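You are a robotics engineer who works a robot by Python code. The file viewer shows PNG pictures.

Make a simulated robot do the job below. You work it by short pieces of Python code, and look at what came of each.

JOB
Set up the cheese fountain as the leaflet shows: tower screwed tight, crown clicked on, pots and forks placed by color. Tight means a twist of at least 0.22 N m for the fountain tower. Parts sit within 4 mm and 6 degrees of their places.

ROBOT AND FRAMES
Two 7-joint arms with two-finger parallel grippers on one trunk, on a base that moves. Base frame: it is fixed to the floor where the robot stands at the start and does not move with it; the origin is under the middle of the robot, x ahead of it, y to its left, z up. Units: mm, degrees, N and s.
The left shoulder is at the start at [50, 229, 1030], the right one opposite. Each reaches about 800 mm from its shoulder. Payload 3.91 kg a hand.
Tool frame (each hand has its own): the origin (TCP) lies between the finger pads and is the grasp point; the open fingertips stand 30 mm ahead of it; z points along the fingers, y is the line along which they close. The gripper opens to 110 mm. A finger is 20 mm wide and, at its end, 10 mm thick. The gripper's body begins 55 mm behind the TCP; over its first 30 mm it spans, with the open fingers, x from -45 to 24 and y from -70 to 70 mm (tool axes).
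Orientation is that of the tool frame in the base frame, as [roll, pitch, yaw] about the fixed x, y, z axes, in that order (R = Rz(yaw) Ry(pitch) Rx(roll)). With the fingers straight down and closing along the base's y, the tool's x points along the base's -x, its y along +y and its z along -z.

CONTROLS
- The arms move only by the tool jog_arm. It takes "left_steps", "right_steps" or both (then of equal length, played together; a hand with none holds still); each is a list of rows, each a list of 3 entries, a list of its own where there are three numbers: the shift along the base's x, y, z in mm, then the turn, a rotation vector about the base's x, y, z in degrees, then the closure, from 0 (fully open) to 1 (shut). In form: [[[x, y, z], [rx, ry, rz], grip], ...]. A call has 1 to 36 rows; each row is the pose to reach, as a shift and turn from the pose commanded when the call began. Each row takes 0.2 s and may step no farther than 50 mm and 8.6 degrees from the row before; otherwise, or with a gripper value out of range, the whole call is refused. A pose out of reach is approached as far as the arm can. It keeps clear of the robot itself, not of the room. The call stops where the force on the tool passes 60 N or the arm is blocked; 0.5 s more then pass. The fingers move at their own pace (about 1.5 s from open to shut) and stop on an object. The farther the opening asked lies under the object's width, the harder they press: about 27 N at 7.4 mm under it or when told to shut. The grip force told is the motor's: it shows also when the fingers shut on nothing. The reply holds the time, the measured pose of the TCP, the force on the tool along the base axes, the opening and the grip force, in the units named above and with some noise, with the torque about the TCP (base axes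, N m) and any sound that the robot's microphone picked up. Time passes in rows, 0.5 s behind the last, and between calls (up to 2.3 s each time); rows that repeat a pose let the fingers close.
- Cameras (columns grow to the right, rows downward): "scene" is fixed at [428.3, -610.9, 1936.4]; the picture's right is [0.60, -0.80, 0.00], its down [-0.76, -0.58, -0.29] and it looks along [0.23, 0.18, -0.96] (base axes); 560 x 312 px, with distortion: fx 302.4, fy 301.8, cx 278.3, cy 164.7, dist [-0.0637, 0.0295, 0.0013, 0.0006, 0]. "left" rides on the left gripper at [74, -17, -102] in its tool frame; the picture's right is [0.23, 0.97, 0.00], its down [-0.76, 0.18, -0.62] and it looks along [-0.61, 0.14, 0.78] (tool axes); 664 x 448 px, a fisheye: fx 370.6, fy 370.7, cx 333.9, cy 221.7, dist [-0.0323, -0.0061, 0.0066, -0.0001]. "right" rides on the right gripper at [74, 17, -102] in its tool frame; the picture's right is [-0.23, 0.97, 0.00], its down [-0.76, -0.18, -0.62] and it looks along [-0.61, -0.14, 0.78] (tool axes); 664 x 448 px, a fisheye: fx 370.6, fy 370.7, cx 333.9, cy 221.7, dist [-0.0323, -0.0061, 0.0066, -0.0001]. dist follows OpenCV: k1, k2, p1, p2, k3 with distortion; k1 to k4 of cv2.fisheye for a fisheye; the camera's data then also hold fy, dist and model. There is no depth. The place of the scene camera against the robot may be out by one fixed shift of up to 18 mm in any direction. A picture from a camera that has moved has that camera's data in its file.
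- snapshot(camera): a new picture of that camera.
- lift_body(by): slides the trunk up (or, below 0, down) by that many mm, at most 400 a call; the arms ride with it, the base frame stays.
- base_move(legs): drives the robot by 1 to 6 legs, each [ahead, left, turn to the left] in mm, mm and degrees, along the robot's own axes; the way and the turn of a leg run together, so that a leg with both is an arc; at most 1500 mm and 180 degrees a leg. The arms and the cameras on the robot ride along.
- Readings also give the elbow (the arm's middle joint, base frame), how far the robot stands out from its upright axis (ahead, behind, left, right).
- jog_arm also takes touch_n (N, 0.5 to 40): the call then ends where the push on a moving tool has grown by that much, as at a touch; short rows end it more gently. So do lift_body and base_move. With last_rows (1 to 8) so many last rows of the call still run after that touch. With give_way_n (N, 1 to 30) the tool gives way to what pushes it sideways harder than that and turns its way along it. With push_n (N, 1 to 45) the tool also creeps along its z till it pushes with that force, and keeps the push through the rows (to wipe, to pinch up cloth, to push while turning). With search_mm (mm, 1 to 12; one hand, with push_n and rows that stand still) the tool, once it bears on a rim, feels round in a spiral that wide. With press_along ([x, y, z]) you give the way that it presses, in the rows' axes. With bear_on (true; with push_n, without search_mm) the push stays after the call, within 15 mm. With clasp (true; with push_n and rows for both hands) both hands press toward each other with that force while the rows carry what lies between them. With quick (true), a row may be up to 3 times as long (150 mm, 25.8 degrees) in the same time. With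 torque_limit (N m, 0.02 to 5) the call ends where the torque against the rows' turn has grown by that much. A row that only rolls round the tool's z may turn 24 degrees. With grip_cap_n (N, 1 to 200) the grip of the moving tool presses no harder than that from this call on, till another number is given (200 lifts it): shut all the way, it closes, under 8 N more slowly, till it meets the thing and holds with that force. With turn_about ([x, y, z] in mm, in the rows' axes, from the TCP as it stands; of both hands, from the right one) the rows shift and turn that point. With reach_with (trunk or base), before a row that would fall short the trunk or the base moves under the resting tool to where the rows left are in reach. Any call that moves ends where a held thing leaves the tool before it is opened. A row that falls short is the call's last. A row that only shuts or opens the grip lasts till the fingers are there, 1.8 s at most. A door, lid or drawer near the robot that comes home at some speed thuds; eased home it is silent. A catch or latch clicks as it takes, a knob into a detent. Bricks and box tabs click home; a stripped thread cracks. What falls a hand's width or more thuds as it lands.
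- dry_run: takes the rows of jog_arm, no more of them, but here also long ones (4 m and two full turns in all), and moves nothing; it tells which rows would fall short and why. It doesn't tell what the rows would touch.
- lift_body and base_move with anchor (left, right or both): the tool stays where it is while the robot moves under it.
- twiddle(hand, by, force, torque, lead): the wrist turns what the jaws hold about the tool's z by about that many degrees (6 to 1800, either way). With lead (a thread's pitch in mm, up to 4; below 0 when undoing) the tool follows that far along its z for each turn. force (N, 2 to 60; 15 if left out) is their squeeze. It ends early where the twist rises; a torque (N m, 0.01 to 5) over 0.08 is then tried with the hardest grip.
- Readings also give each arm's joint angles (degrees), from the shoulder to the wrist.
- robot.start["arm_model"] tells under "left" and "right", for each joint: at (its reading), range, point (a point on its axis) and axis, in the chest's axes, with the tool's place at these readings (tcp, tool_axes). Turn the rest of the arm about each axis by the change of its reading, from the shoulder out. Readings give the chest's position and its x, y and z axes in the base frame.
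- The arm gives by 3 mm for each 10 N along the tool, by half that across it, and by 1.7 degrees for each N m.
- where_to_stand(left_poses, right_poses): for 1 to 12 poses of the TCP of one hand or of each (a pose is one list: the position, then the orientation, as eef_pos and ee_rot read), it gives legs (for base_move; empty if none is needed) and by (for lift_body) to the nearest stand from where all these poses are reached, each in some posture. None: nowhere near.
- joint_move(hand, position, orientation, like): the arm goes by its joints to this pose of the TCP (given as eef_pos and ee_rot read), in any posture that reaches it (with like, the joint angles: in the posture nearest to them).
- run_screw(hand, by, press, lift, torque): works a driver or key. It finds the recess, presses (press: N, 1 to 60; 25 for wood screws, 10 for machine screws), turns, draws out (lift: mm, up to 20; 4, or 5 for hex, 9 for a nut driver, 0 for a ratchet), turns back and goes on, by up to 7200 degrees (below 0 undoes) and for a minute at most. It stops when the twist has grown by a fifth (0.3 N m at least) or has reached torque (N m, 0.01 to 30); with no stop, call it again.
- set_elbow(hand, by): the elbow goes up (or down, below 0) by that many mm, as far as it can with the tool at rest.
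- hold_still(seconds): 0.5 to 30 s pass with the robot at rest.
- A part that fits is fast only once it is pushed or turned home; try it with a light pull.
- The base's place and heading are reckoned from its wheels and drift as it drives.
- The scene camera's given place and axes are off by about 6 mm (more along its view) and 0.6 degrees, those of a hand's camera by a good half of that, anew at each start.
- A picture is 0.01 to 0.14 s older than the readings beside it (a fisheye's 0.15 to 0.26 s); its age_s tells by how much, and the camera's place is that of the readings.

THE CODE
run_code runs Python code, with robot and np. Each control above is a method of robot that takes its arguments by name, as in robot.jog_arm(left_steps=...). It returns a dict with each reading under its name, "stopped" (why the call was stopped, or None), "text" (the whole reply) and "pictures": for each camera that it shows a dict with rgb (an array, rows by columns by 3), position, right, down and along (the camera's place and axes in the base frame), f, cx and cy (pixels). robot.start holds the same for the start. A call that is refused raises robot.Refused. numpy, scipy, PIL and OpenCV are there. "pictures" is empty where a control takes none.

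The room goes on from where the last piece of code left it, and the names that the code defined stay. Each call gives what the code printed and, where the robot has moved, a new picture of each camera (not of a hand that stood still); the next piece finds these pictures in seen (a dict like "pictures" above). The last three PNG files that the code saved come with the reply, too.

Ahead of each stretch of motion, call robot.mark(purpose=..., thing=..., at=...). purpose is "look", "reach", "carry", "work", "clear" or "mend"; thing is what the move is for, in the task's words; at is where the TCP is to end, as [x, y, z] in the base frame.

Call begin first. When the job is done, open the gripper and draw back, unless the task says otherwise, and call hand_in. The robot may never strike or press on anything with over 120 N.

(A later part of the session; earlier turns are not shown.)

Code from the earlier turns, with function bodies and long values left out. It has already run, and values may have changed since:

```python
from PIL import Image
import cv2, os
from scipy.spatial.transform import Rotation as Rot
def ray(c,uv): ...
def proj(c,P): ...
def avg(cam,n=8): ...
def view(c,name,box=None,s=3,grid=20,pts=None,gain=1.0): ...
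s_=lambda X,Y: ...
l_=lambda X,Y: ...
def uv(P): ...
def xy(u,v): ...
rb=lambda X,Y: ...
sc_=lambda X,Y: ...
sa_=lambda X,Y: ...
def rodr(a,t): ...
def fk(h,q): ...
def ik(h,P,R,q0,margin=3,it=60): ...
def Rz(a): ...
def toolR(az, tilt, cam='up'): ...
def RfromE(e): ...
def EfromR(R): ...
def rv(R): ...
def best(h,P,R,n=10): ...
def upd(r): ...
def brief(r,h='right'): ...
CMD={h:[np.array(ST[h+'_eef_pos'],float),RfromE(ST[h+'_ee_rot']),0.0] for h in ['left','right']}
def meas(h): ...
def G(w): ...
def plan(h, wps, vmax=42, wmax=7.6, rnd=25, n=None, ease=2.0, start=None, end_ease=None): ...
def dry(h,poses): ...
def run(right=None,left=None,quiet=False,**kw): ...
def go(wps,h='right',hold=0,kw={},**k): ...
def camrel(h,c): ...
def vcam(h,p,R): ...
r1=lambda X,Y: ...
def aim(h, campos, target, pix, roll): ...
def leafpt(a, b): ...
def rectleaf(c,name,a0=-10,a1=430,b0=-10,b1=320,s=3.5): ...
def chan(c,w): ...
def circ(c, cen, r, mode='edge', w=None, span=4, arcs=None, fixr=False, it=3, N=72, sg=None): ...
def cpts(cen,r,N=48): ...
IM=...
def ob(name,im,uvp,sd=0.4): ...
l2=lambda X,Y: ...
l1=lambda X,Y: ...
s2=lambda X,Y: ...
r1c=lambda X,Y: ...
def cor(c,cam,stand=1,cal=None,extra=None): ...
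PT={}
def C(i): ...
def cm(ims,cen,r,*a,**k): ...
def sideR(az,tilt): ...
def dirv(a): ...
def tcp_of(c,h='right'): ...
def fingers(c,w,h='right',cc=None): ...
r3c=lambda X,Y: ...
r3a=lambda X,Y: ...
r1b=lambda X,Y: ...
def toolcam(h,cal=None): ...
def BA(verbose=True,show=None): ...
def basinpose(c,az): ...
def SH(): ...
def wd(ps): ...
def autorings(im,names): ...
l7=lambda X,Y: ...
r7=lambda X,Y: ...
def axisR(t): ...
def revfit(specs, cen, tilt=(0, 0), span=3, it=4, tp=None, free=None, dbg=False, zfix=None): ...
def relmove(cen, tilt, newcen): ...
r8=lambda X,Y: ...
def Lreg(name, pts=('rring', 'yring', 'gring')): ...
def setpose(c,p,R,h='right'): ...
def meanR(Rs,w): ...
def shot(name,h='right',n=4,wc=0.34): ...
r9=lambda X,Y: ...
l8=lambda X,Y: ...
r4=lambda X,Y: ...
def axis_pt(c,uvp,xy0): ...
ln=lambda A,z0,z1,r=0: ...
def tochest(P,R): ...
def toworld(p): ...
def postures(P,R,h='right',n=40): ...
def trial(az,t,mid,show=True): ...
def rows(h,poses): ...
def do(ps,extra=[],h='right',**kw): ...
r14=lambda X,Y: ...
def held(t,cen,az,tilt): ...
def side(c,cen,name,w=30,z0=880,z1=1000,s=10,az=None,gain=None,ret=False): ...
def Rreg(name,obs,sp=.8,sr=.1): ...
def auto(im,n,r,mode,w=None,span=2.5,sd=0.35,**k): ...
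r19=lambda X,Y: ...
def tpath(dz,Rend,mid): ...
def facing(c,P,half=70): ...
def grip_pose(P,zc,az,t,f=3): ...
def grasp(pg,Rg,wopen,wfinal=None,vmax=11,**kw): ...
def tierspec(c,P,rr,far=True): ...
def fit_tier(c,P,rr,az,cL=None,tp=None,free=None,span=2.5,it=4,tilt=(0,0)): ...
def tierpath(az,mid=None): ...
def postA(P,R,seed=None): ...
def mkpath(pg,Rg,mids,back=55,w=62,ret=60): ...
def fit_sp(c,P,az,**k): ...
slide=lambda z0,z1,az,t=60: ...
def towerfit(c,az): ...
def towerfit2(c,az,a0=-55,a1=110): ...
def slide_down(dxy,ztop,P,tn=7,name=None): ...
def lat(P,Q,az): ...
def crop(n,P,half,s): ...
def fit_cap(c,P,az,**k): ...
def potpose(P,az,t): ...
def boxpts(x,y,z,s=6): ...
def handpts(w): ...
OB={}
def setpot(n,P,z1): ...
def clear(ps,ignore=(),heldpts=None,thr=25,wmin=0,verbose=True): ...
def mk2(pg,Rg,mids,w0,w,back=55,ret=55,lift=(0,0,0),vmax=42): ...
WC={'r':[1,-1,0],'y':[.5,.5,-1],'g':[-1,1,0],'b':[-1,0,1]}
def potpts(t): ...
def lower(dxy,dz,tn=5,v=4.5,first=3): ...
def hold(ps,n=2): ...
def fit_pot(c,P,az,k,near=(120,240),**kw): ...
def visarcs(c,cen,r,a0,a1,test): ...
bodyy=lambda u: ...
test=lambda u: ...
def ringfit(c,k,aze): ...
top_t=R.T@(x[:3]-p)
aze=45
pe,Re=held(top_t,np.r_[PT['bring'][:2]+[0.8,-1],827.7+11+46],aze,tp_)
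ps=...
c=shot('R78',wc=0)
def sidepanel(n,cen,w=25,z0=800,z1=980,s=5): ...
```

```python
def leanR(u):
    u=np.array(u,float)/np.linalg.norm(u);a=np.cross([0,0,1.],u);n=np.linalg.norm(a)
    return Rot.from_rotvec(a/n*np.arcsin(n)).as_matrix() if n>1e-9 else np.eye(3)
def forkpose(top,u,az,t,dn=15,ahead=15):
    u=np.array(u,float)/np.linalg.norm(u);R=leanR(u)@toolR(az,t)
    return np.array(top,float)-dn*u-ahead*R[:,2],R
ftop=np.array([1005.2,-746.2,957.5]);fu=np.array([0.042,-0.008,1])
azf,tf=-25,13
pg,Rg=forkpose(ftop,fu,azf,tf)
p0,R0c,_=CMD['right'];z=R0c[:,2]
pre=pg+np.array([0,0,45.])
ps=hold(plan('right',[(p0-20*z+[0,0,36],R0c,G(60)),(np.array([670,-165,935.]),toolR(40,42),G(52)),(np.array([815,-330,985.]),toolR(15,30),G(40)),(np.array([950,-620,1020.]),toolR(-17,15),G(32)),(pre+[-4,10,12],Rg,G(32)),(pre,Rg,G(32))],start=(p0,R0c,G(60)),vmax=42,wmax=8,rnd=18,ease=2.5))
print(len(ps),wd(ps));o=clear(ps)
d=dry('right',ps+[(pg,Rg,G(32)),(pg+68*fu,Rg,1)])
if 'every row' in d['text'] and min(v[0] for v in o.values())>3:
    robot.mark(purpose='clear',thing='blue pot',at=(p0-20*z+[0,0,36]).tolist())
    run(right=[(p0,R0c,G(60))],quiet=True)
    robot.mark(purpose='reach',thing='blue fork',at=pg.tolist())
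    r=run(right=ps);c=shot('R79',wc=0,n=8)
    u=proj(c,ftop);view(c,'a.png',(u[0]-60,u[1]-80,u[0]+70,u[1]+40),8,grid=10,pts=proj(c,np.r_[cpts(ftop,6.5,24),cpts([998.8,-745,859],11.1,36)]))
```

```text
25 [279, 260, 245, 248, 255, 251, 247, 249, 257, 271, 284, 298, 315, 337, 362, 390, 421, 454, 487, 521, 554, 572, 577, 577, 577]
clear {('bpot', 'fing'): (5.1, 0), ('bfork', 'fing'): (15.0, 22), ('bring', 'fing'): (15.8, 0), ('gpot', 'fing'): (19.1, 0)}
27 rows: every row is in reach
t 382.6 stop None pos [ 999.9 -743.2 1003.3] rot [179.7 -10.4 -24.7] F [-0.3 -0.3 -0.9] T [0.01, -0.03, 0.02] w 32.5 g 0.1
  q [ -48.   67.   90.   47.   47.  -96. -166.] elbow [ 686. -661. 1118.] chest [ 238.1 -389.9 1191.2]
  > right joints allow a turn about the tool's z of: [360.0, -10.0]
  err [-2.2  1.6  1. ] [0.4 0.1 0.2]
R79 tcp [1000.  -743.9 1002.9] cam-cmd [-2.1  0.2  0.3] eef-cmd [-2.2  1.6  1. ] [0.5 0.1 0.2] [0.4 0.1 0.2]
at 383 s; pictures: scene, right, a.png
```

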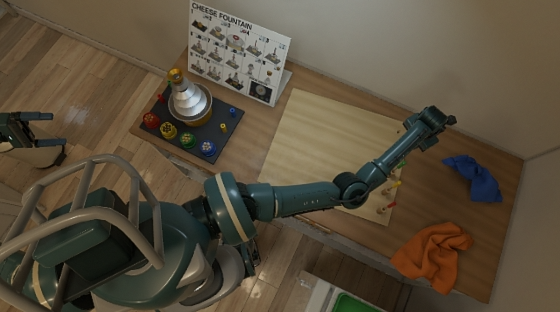

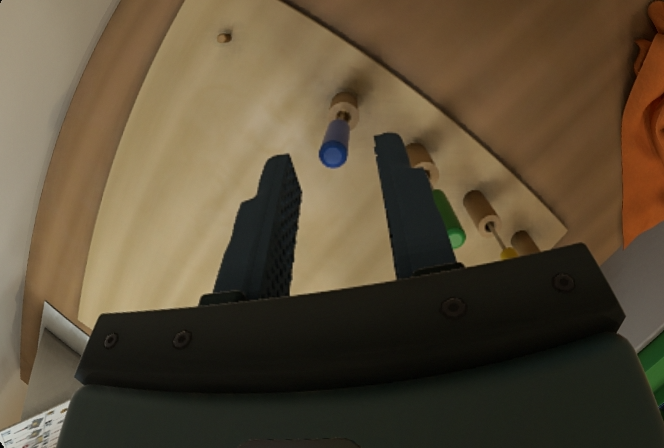

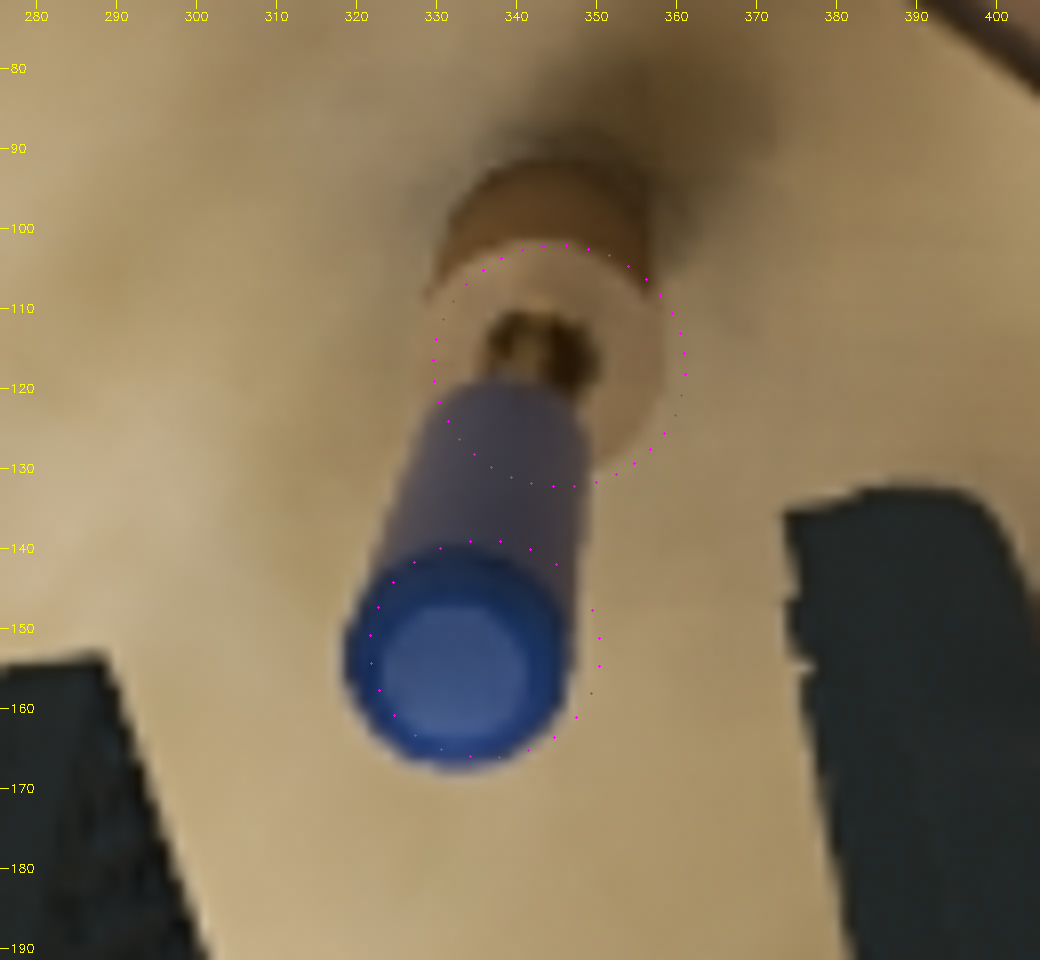

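```python
def forkmeas(c,k,top0,hold0):
    wi={'r':[1,0,0],'y':[.6,.4,0],'g':[0,1,0],'b':[0,0,1]}[k]
    fo=circ(c,np.r_[top0[:2],953.5],6.5,'in',WC[k],span=3,fixr=True,arcs=[(azf+80,azf+280)])
    ft=circ(c,np.r_[fo['cen'][:2],957.5],4.1,'edge',None,span=1.2,fixr=True)
    fh=circ(c,hold0,11.1,'edge',None,span=3,fixr=True,arcs=[(azf-125,azf+60)])
    print('outer',fo['cen'],round(fo['res'],2),'flat',ft['cen'],round(ft['res'],2),'stand',fh['cen'],round(fh['res'],2))
    u=proj(c,ft['cen']);view(c,'a.png',(u[0]-50,u[1]-75,u[0]+60,u[1]+30),8,grid=10,pts=np.r_[fo['pts'],ft['pts'],fh['pts']],gain=1.3)
    top=np.r_[(fo['cen'][:2]+ft['cen'][:2])/2,957.5];ax=top-np.r_[fh['cen'][:2],809];ax/=np.linalg.norm(ax);print('top',top,'lean deg',np.degrees(ax[:2]))
    return top,ax,fh['cen']
ftop,fu,fh=forkmeas(c,'b',ftop,np.array([998.8,-745,859]))
```

```text
outer [1004.5 -743.5  953.5] 0.07 flat [1005.1 -743.9  957.5] 0.06 stand [1000.  -743.9  859. ] 0.14
top [1004.8 -743.7  957.5] lean deg [1.8 0.1]
at 383 s; pictures: a.png
```

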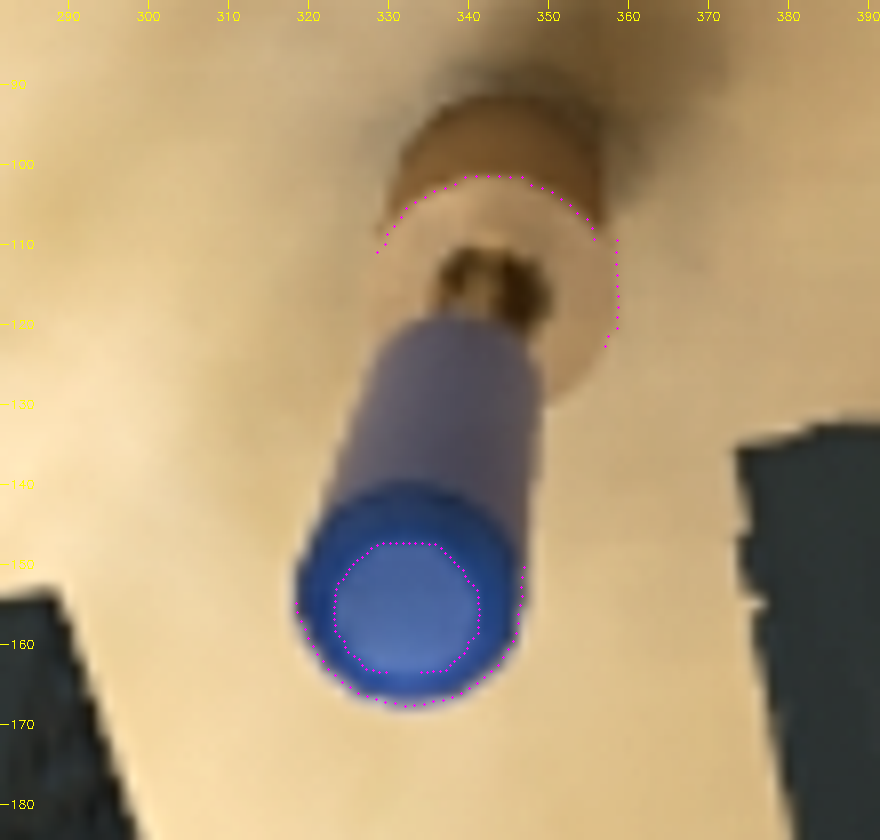

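```python
fu=np.array([0.037,0,1]);fu/=np.linalg.norm(fu)
def forkgrab(name,ftop,fu,comp=0.7):
    global pg,Rg
    pm,Rm=c['tcp'];pc,Rc,_=CMD['right']
    pg,Rg=forkpose(ftop,fu,azf,tf);pg=pg-comp*(pm-pc);Rg=Rot.from_rotvec(-comp*np.radians(rv(Rm@Rc.T))).as_matrix()@Rg
    robot.mark(purpose='reach',thing=name,at=pg.tolist())
    ps=plan('right',[(pg+28*fu,Rg,G(28)),(pg,Rg,G(26))],vmax=11,ease=2,end_ease=3,rnd=6)
    ps+=[(pg,Rg,G(26)),(pg,Rg,1.),(pg,Rg,1.)]
    return do(ps)
r=forkgrab('blue fork',ftop,fu);c=shot('R80',wc=0,n=6)
F=np.array(r['right_wrist_force']);print(F)
view(c,'a.png',(280,90,400,240),7,grid=10,gain=1.3)
if 9<r['right_width']<14 and np.linalg.norm(F)<4:
    robot.mark(purpose='carry',thing='blue fork',at=[PT['bh'][0],PT['bh'][1],961])
    ps=hold(plan('right',[(pg+68*fu,Rg,1.)],vmax=14,ease=3,end_ease=2),1)
    r=do(ps);c=shot('R81',wc=0,n=12);view(c,'b.png',(290,90,390,220),8,grid=10,gain=1.3)
```

```text
10 rows: every row is in reach
t 384.9 stop None pos [1002.1 -742.9  957. ] rot [179.1 -11.  -24.6] F [ 0.2 -0.2  0.3] T [0.02, -0.02, 0.01] w 11.9 g 26.7
  q [ -43.   64.   81.   46.   48.  -90. -166.] elbow [ 681. -663. 1105.] chest [ 238.1 -389.9 1191.2]
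  > right joints allow a turn about the tool's z of: [360.0, -10.0]
  err [-1.2  0.   0.2] [0.3 0.1 0.4]
R80 tcp [1002.1 -743.1  956.3] cam-cmd [-1.1 -0.4 -1.2] eef-cmd [-1.2  0.   0.2] [0.2 0.3 0.3] [0.3 0.1 0.4]
[ 0.2 -0.2  0.3]
9 rows: every row is in reach
t 386.8 stop None pos [1004.1 -743.2 1024.7] rot [179.1 -10.9 -24.6] F [0.2 0.3 0. ] T [0.0, -0.01, -0.01] w 11.8 g 26.9
  q [ -49.   69.   93.   45.   45.  -97. -167.] elbow [ 690. -655. 1133.] chest [ 238.1 -389.9 1191.2]
  > right joints allow a turn about the tool's z of: [360.0, -10.0]
  err [-1.7 -0.3 -0. ] [0.4 0.2 0.4]
R81 tcp [1004.8 -742.6 1023.8] cam-cmd [-0.2  1.  -1.8] eef-cmd [-1.7 -0.3 -0. ] [0.3 0.3 0.2] [0.4 0.2 0.4]
at 387 s; pictures: scene, right, a.png, b.png
```

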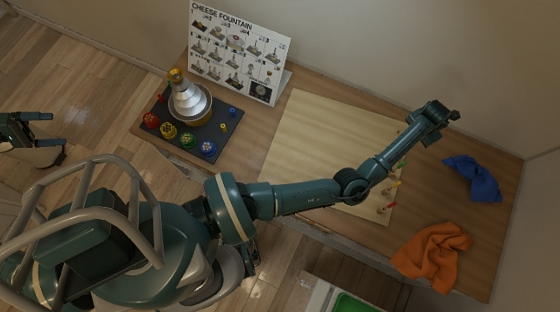

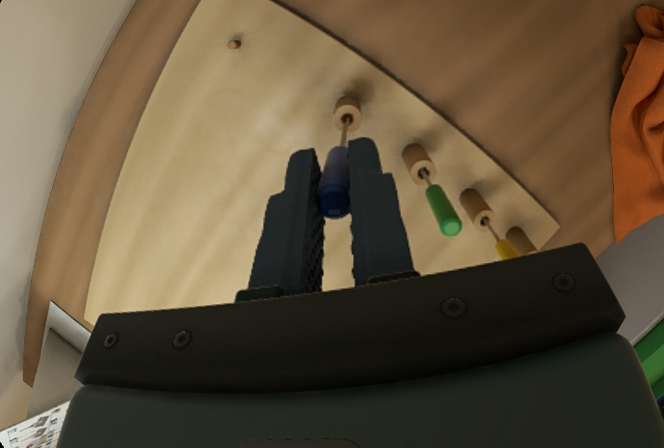

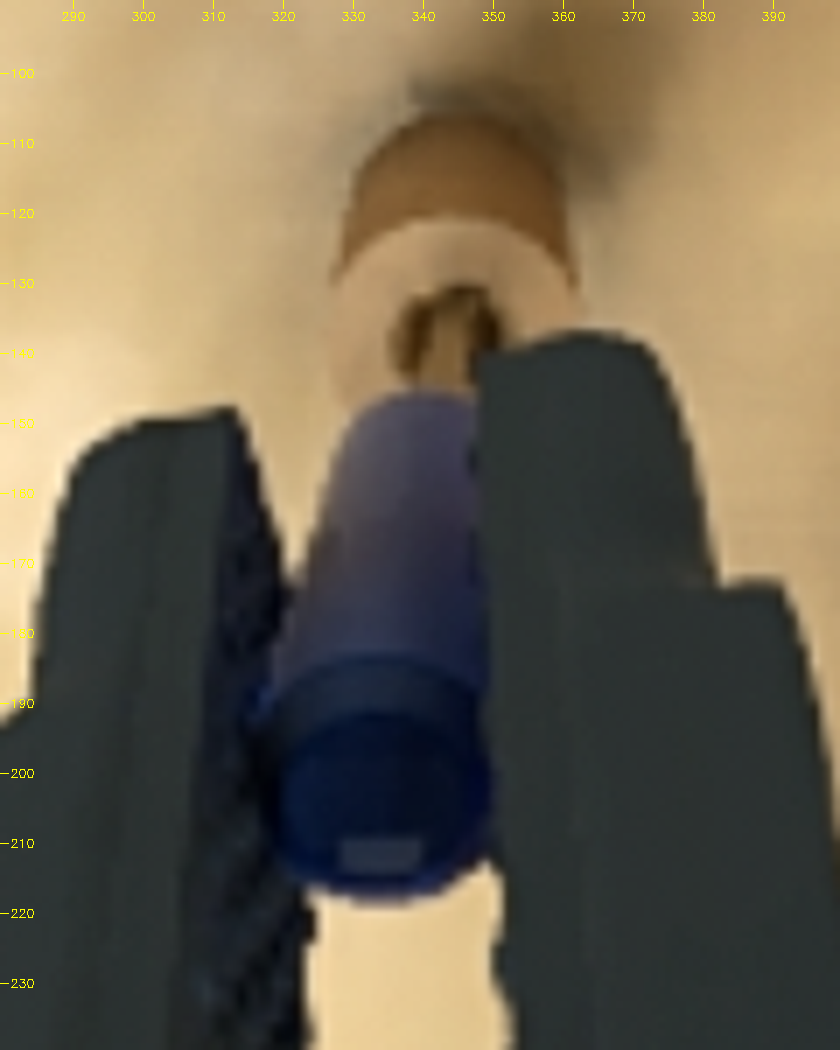

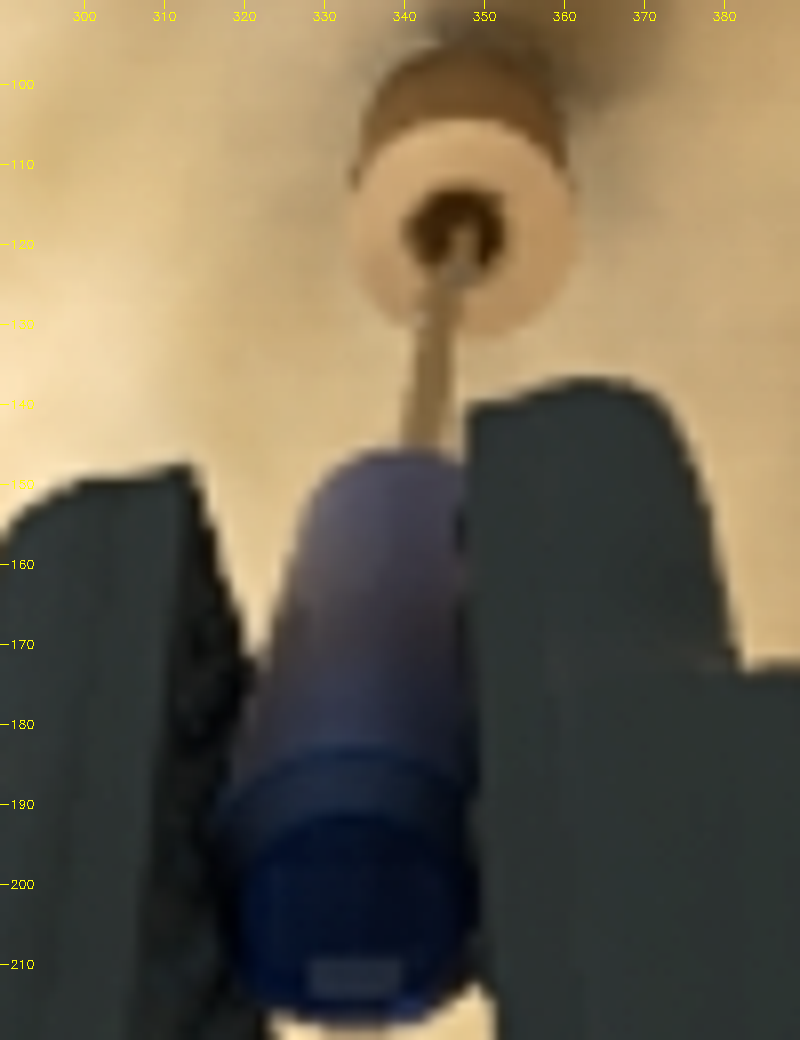

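```python
FL=148.5
def inhand(cg,cl,tippx,k):
    # cg: picture at the grip, cl: picture after lifting
    p,R=cg['tcp']
    fo=circ(cg,np.r_[(p+15*R[:,2])[:2]+[0.5,0],953.5],6.5,'edge',None,span=2.2,fixr=True,arcs=[(azf-45,azf+45),(azf+140,azf+215)])
    T=R.T@(fo['cen']-p);print('shoulder of handle',fo['cen'],round(fo['res'],2),'tool',T)
    p,R=cl['tcp'];Tw=p+R@T;d=ray(cl,tippx);o=cl['position']-Tw;b=o@d;s=-b+np.sqrt(b*b-(o@o-(FL-4)**2))
    tip=cl['position']+s*d;a=(Tw-tip)/np.linalg.norm(Tw-tip);print('tip',tip,'lean',np.degrees(a[:2]))
    return R.T@(tip-p),R.T@a,fo
tip_t,ax_t,fo=inhand(C('R80'),C('R81'),(346.6,118.0),'b');print(tip_t,ax_t)
view(C('R80'),'a.png',(300,160,370,230),10,grid=10,gain=1.6,pts=fo['pts'])
def forkheld(tip,az):
    R=toolR(az,tf);R=leanR(R@ax_t).T@R
    return np.array(tip,float)-R@tip_t,R
def forkpts(): return np.array([tip_t+ax_t*s for s in np.arange(0,125,5.)])
OB.pop('bfork',None)
aze=15
pe,Re=forkheld(np.r_[PT['bh'][:2],877],aze)
p0,R0c,_=CMD['right']
ps=hold(plan('right',[(p0+[-25,60,12],toolR(-22,tf)),(np.array([810,-330,1040.]),toolR(5,tf)),(pe+[6,-25,8],Re),(pe,Re)],vmax=40,wmax=7,rnd=20,ease=3,end_ease=4))
print(len(ps),wd(ps));o=clear(ps,heldpts=forkpts(),wmin=12)
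clear([(pe-[0,0,k],Re,G(28)) for k in (0,30,65)])
d=dry('right',ps+[(pe-[0,0,30],Re,1),(pe-[0,0,68],Re,1)])
```

```text
shoulder of handle [1004.4 -744.   953.5] 0.57 tool [ 1.8 -0.2  3.2]
tip [1002.7 -745.7  876.6] lean [1.7 0.9]
[-28.4   1.4 144.5] [ 0.2 -0.  -1. ]
23 [571, 556, 530, 501, 473, 447, 423, 401, 380, 363, 349, 338, 331, 332, 339, 351, 366, 381, 393, 401, 404, 404, 404]
clear {('bh', 'held'): (13.0, 20), ('bfh', 'held'): (18.7, 0)}
clear {}
25 rows: every row is in reach
at 387 s; pictures: scene, a.png
```

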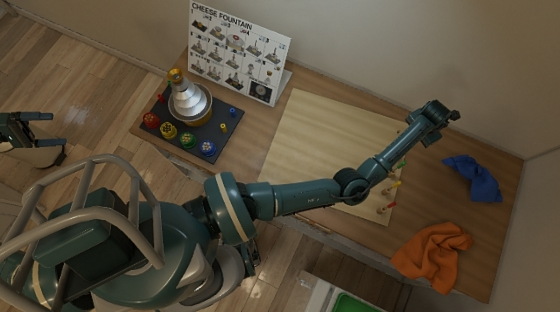

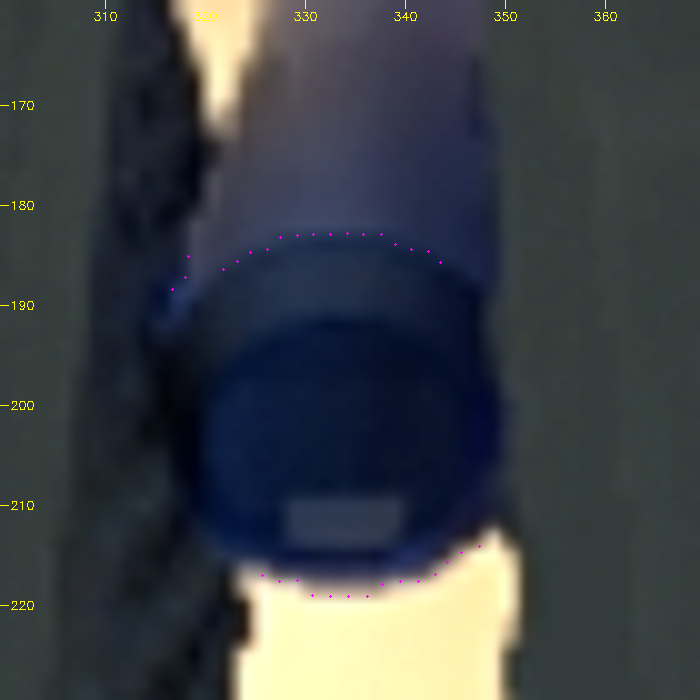

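```python
r=run(right=ps);c=shot('R82',wc=0,n=12)
def tipview(c,k,name='a.png'):
    wi={'r':[1,0,0],'y':[.6,.4,0],'g':[0,1,0],'b':[0,0,1]}[k]
    H=PT[k+'h'];p,R=c['tcp'];tip=p+R@tip_t;a=R@ax_t
    f=circ(c,H,8.3,'edge',None,span=3.5,arcs=[(aze-130,aze+130)]);print('holder',f['cen'],round(f['r'],2),round(f['res'],2),'tip',tip,'lean',np.degrees(a[:2]))
    u=proj(c,tip);box=(u[0]-28,u[1]-30,u[0]+28,u[1]+32)
    view(c,name,box,16,grid=5,gain=1.4);view(c,'b.png',box,12,grid=5,gain=1.4,pts=np.r_[f['pts'],[u],[f['uv']],proj(c,cpts(f['cen'],4.2,24))])
    return f,tip
f,tip=tipview(c,'b')
IM['L82']=('left',1,avg('left',12));Image.fromarray(sidepanel('L82',PT['bh'],w=30,z0=840,z1=1000,s=5)).save('c.png')
```

```text
t 391.5 stop None pos [ 752.5 -128.8 1024.6] rot [-179.1  -11.7   14.8] F [ 0.3  0.1 -0.6] T [0.02, -0.03, -0.01] w 11.9 g 27.2
  q [-52. 126.  43. 105.  96. -70. -90.] elbow [ 754. -425. 1300.] chest [ 238.1 -389.8 1191.3]
  > right joints allow a turn about the tool's z of: [270.0, -80.0]
  err [-2.3 -0.7  0.4] [ 0.1  0.4 -0. ]
R82 tcp [ 752.5 -128.5 1024.3] cam-cmd [-2.2 -0.2 -0.2] eef-cmd [-2.3 -0.7  0.4] [ 0.1  0.5 -0. ] [ 0.1  0.4 -0. ]
holder [ 758.  -126.8  863.7] 9.11 0.08 tip [ 753.6 -127.4  877.1] lean [ 0.5 -0.1]
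at 392 s; pictures: scene, right, a.png, b.png, c.png
```

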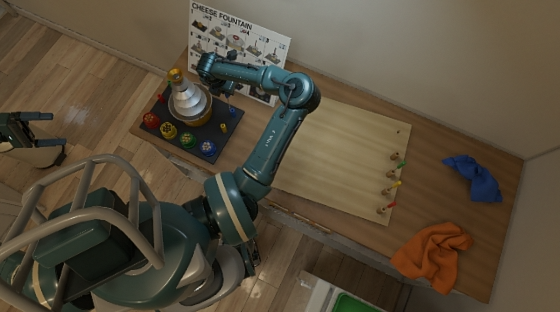

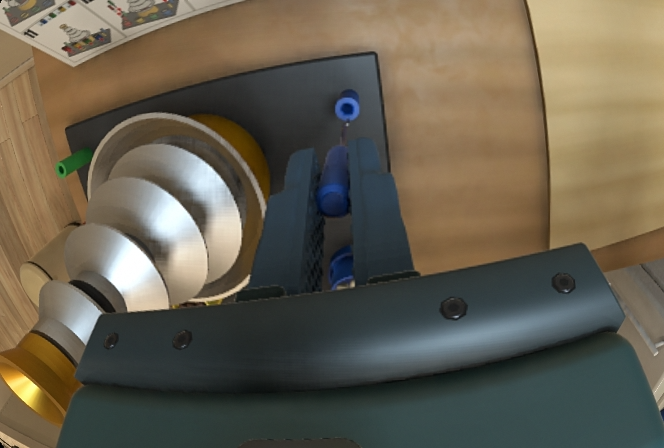

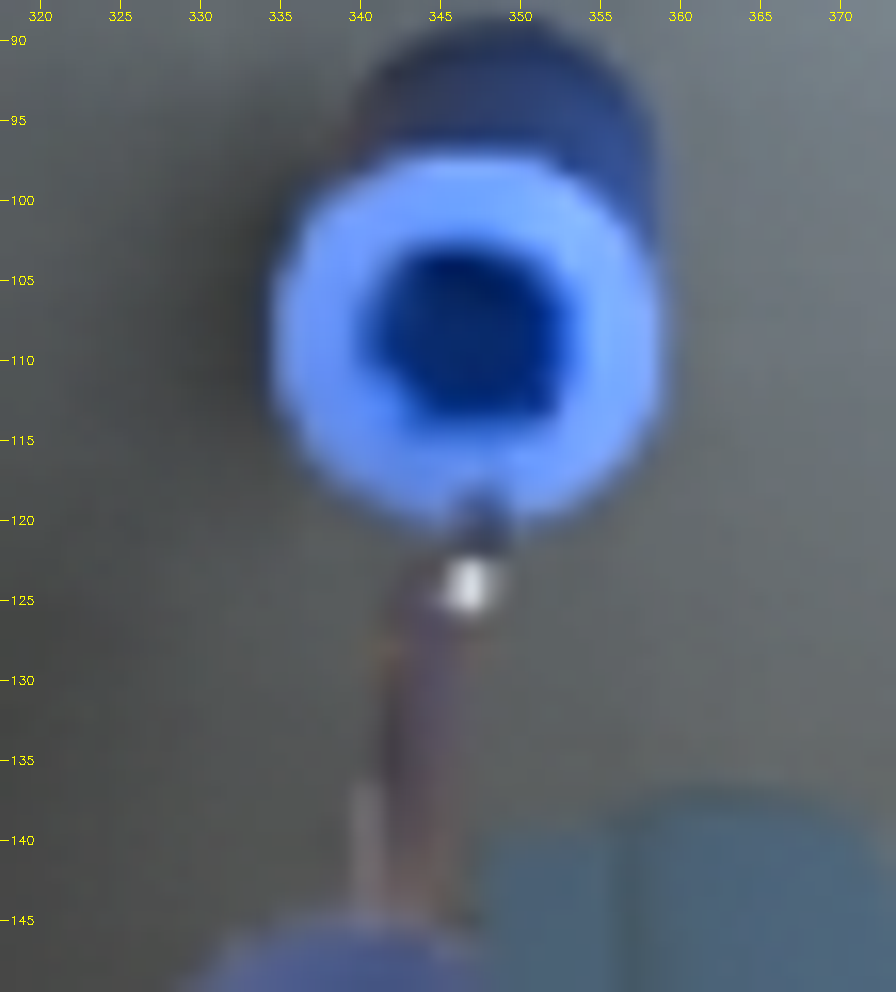

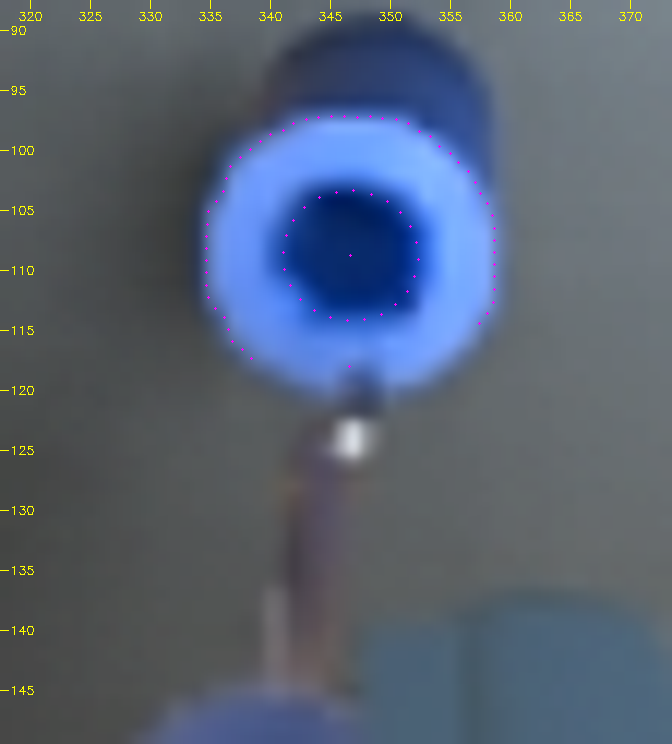

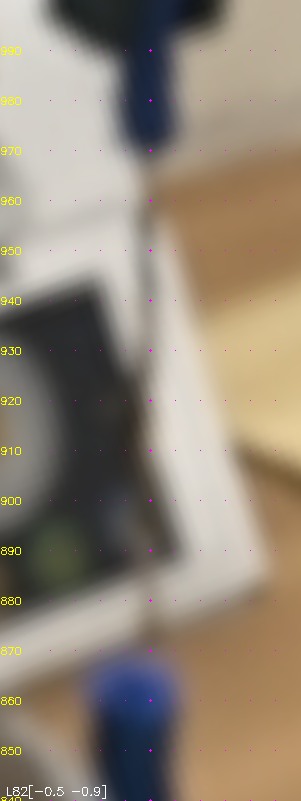

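```python
def settip(c,px_):
    global tip_t,ax_t
    p,R=c['tcp'];T=p+R@(tip_t+ax_t*(FL-4));d=ray(c,px_);o=c['position']-T;b=o@d;s=-b+np.sqrt(b*b-(o@o-(FL-4)**2))
    tip=c['position']+s*d;a=(T-tip)/np.linalg.norm(T-tip);tip_t=R.T@(tip-p);ax_t=R.T@a;print('tip',tip,'lean',np.degrees(a[:2]));return tip
tip=settip(c,(345.3,120.1))
p,R=C('R80')['tcp'];fh=circ(C('R80'),[1000,-744,859],11.1,'edge',None,span=3,fixr=True,arcs=[(azf-50,azf+110)]);print('in stand',p+R@tip_t,fh['cen'])
def forkadj(c,f,tip,zt,rot=True,k=1.0):
    p0,R0c,_=CMD['right'];p,R=c['tcp'];Q=leanR(R@ax_t).T if rot else np.eye(3)
    d=np.r_[(f['cen']-tip)[:2]*k,zt-tip[2]];tc=p0+R0c@tip_t;Rn=Q@R0c;pn=tc+d-Rn@tip_t;print('tip shift',d)
    return pn,Rn
pn,Rn=forkadj(c,f,tip,870,k=0.9)
r=do(hold(plan('right',[(pn,Rn)],n=3,ease=1)));c=shot('R83',wc=0,n=12)
f,tip=tipview(c,'b')
```

```text
tip [ 752.  -126.6  877.1] lean [ 1.1 -0.4]
in stand [ 999.4 -744.8  809.1] [ 999.2 -744.5  859. ]
tip shift [ 5.4 -0.2 -7.1]
5 rows: every row is in reach
t 392.6 stop None pos [ 757.2 -127.5 1017.3] rot [-180.   -12.6   15. ] F [ 0.3 -0.2 -0.6] T [-0.01, -0.01, -0.02] w 11.9 g 26.7
  q [-53. 127.  43. 104.  94. -70. -90.] elbow [ 755. -419. 1296.] chest [ 238.1 -389.9 1191.3]
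  > right joints allow a turn about the tool's z of: [260.0, -80.0]
  err [-0.1 -0.3  0.2] [-0.   0.5  0. ]
R83 tcp [ 757.4 -127.5 1017. ] cam-cmd [ 0.2 -0.3 -0.4] eef-cmd [-0.1 -0.3  0.2] [-0.2  0.6 -0. ] [-0.   0.5  0. ]
holder [ 759.6 -125.2  863.7] 7.16 0.28 tip [ 759.6 -127.2  869.8] lean [0.  0.2]
at 393 s; pictures: scene, right, a.png, b.png
```

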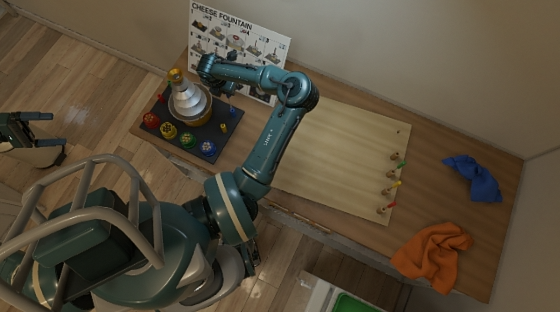

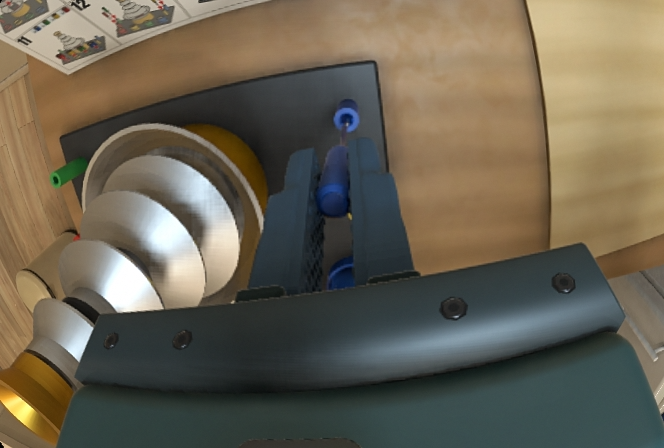

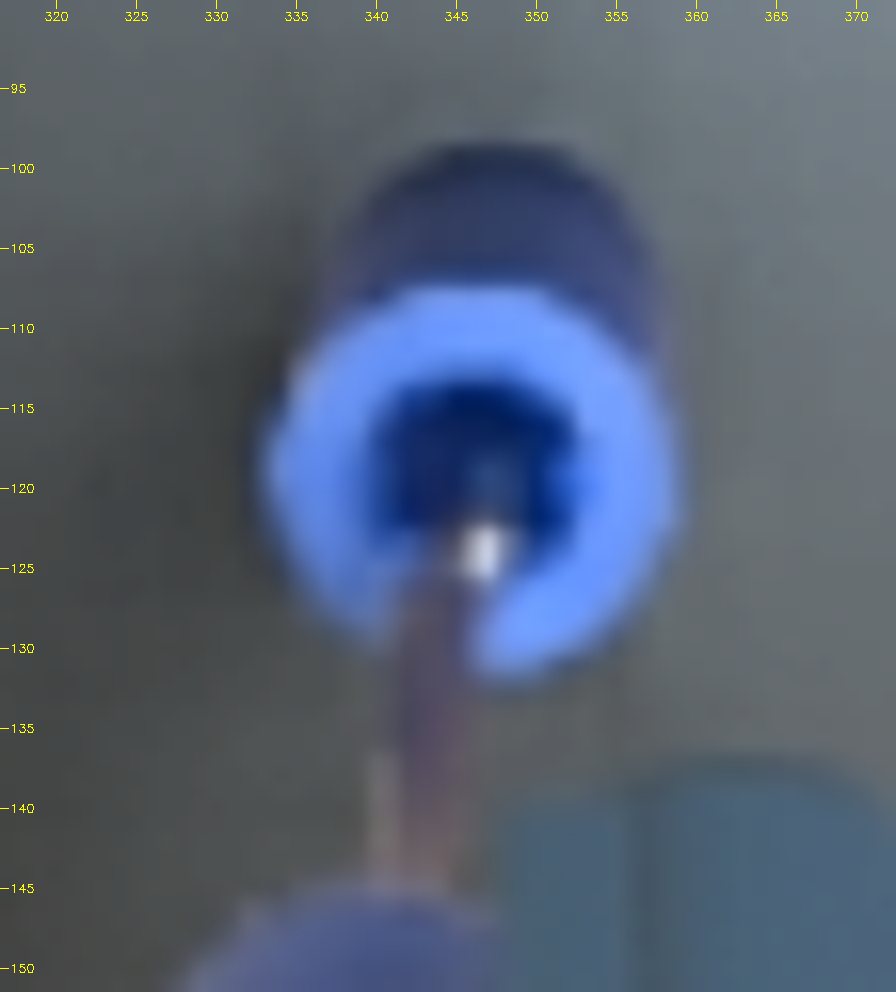

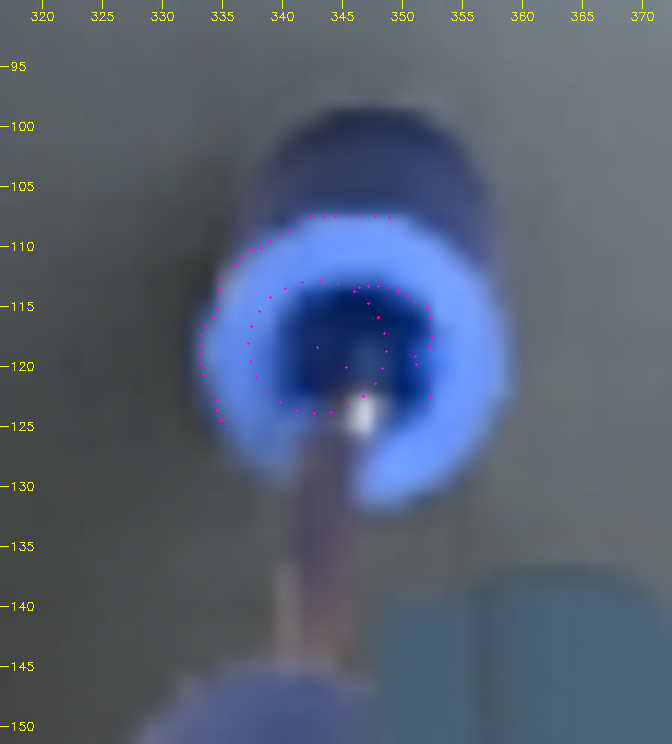

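```python
def tipview(c,k,name='a.png'):
    wi={'r':[1,0,0],'y':[.6,.4,0],'g':[0,1,0],'b':[0,0,1]}[k]
    H=PT[k+'h'];p,R=c['tcp'];tip=p+R@tip_t;a=R@ax_t
    f=circ(c,H,9.1,'in',wi,span=4,arcs=[(aze-130,aze+130)],fixr=True);print('holder',f['cen'],round(f['res'],2),'tip',tip,'lean',np.degrees(a[:2]),'holder-tip',(f['cen']-tip)[:2].round(2).tolist())
    u=proj(c,tip);box=(u[0]-28,u[1]-30,u[0]+28,u[1]+32)
    view(c,name,box,14,grid=5,gain=1.4,pts=np.r_[f['pts'],[u]])
    return f,tip
f,tip=tipview(c,'b')
def insert(dxy,tip,tn=4):
    p0,R0c,_=CMD['right'];dxy=np.r_[dxy[:2],0];assert np.linalg.norm(dxy)<2.5
    h=tip[2]-863.7
    zs=[1,3]+list(np.arange(5.5,h+7,2.5));zs+=list(np.linspace(zs[-1],h+54,10)[1:])
    ps=[(p0+dxy*min(1,0.6+0.4*i)-[0,0,z_],R0c,1.) for i,z_ in enumerate(zs)]
    return do(ps,touch_n=tn)
dxy=(f['cen']-tip)[:2]
if np.linalg.norm(dxy)<1.5:
    r=insert(dxy*0.7,tip);c=shot('R84',wc=0,n=8);print('tip',c['tcp'][0]+c['tcp'][1]@tip_t)
    view(c,'b.png',(290,90,390,220),6,grid=10,gain=1.3)
```

```text
holder [ 759.  -127.6  863.7] 0.1 tip [ 759.6 -127.2  869.8] lean [0.  0.2] holder-tip [-0.59, -0.44]
15 rows: every row is in reach
t 396.4 stop stopped in row 15 (right hand): the force on the tool changed by as much as was asked; the commanded pose now lies on the row's line, as far along as the tool got pos [ 755.6 -128.4  962.8] rot [-180.   -12.7   15. ] F [0.6 0.  0.6] T [0.0, -0.03, -0.03] w 11.8 g 26.9
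  q [-58. 130.  37. 104.  91. -60. -86.] elbow [ 752. -401. 1288.] chest [ 238.7 -390.2 1192.5]
  > right joints allow a turn about the tool's z of: [260.0, -80.0]
  > stopped in row 15 (right hand): the force on the tool changed by as much as was asked; the commanded pose now lies on the row's line, as far along as the tool got
  err [-1.3 -0.9  5.8] [0.  0.4 0. ]
R84 tcp [ 756.4 -127.9  961.8] cam-cmd [ 1.6  1.  -2. ] eef-cmd [0. 0. 0.] [-0.1  0.2 -0. ] [0. 0. 0.]
tip [ 758.8 -127.5  814.6]
at 396 s; pictures: scene, right, a.png, b.png
```

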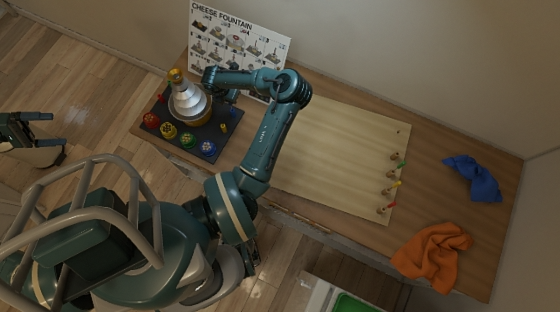

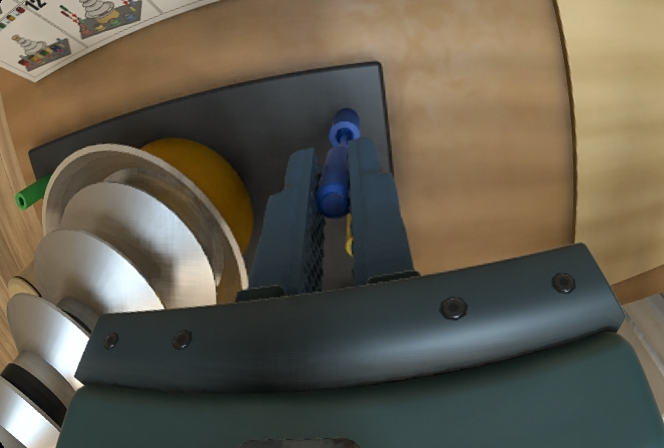

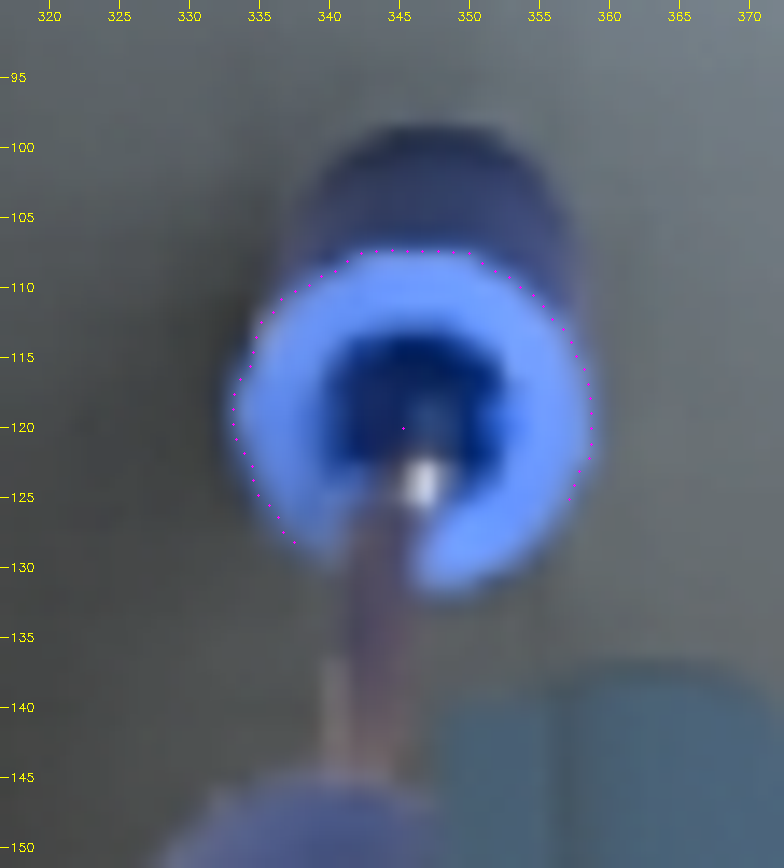

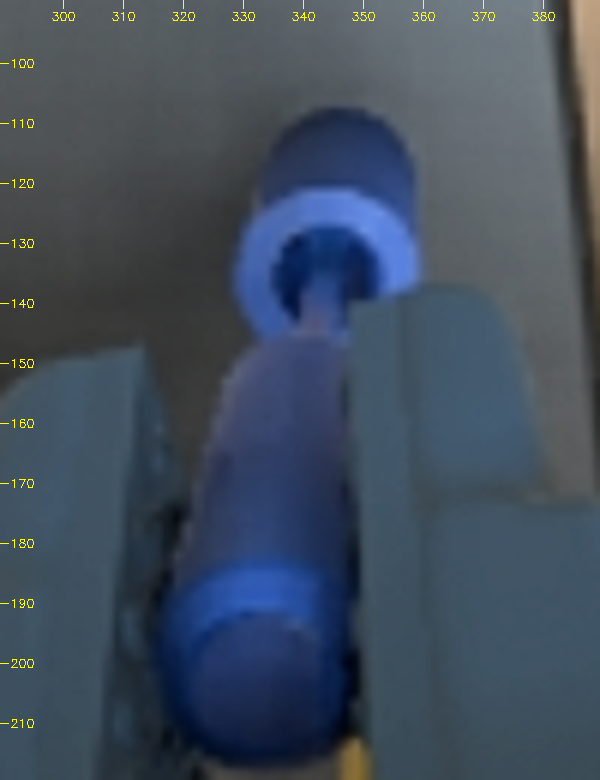

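```python
OB['bfork2']=[(758.8,-127.5,7,800,964)]
azf=-40
fu=np.array([0.037,0,1]);fu/=np.linalg.norm(fu)
ftop=np.r_[PT['yfh'][:2]+[5,0],957.5]
pg,Rg=forkpose(ftop,fu,azf,tf);pre=pg+np.array([0,0,45.])
p0,R0c,_=CMD['right']
ps=hold(plan('right',[(p0+[0,0,58],R0c,G(32)),(np.array([800,-330,1035.]),toolR(-3,tf),G(32)),(np.array([850,-680,1022.]),toolR(-33,12),G(32)),(pre+[-2,12,10],Rg,G(32)),(pre,Rg,G(32))],start=(p0,R0c,G(32)),vmax=42,wmax=8,rnd=14,ease=2.5))
print(len(ps),wd(ps));o=clear(ps);print([p.round().tolist() for p,_,_ in ps[:4]])
d=dry('right',ps+[(pg,Rg,G(32)),(pg+68*fu,Rg,1)])
if 'every row' in d['text'] and min(v[0] for v in o.values())>4:
    robot.mark(purpose='clear',thing='blue fork',at=(p0+[0,0,58]).tolist())
    run(right=[(p0,R0c,G(32))],quiet=True)
    robot.mark(purpose='reach',thing='yellow fork',at=pg.tolist())
    r=run(right=ps);c=shot('R85',wc=0,n=8)
    ftop,fu,fh=forkmeas(c,'y',ftop,PT['yfh'])
```

```text
22 [405, 403, 394, 372, 353, 337, 325, 317, 312, 312, 317, 327, 341, 359, 381, 406, 432, 458, 474, 479, 479, 479]
clear {('bfork2', 'fing'): (8.8, 0.5), ('yfork', 'fing'): (15.5, 19)}
[[756.0, -128.0, 971.0], [756.0, -129.0, 996.0], [759.0, -144.0, 1021.0], [768.0, -184.0, 1025.0]]
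24 rows: every row is in reach
t 401.9 stop None pos [ 862.1 -787.6  997.9] rot [178.5 -11.5 -39.5] F [-0.4  0.3 -0.6] T [-0.01, 0.01, 0.0] w 31.7 g 0.1
  q [ -60.   39.   97.   84.   54. -104. -146.] elbow [ 554. -729. 1082.] chest [ 238.8 -390.1 1192.8]
  > right joints allow a turn about the tool's z of: [330.0, -30.0]
  err [ 2.3  0.6 -4.3] [-0.2 -0.   0.2]
R85 tcp [ 861.9 -786.4  998.1] cam-cmd [ 1.8  2.9 -4. ] eef-cmd [ 2.3  0.6 -4.3] [-0.1 -0.   0.1] [-0.2 -0.   0.2]
outer [ 863.2 -789.2  953.5] 0.14 flat [ 863.7 -789.8  957.5] 0.1 stand [ 858.5 -789.4  859. ] 0.14
top [ 863.4 -789.5  957.5] lean deg [ 1.9 -0.1]
at 402 s; pictures: scene, right, a.png
```

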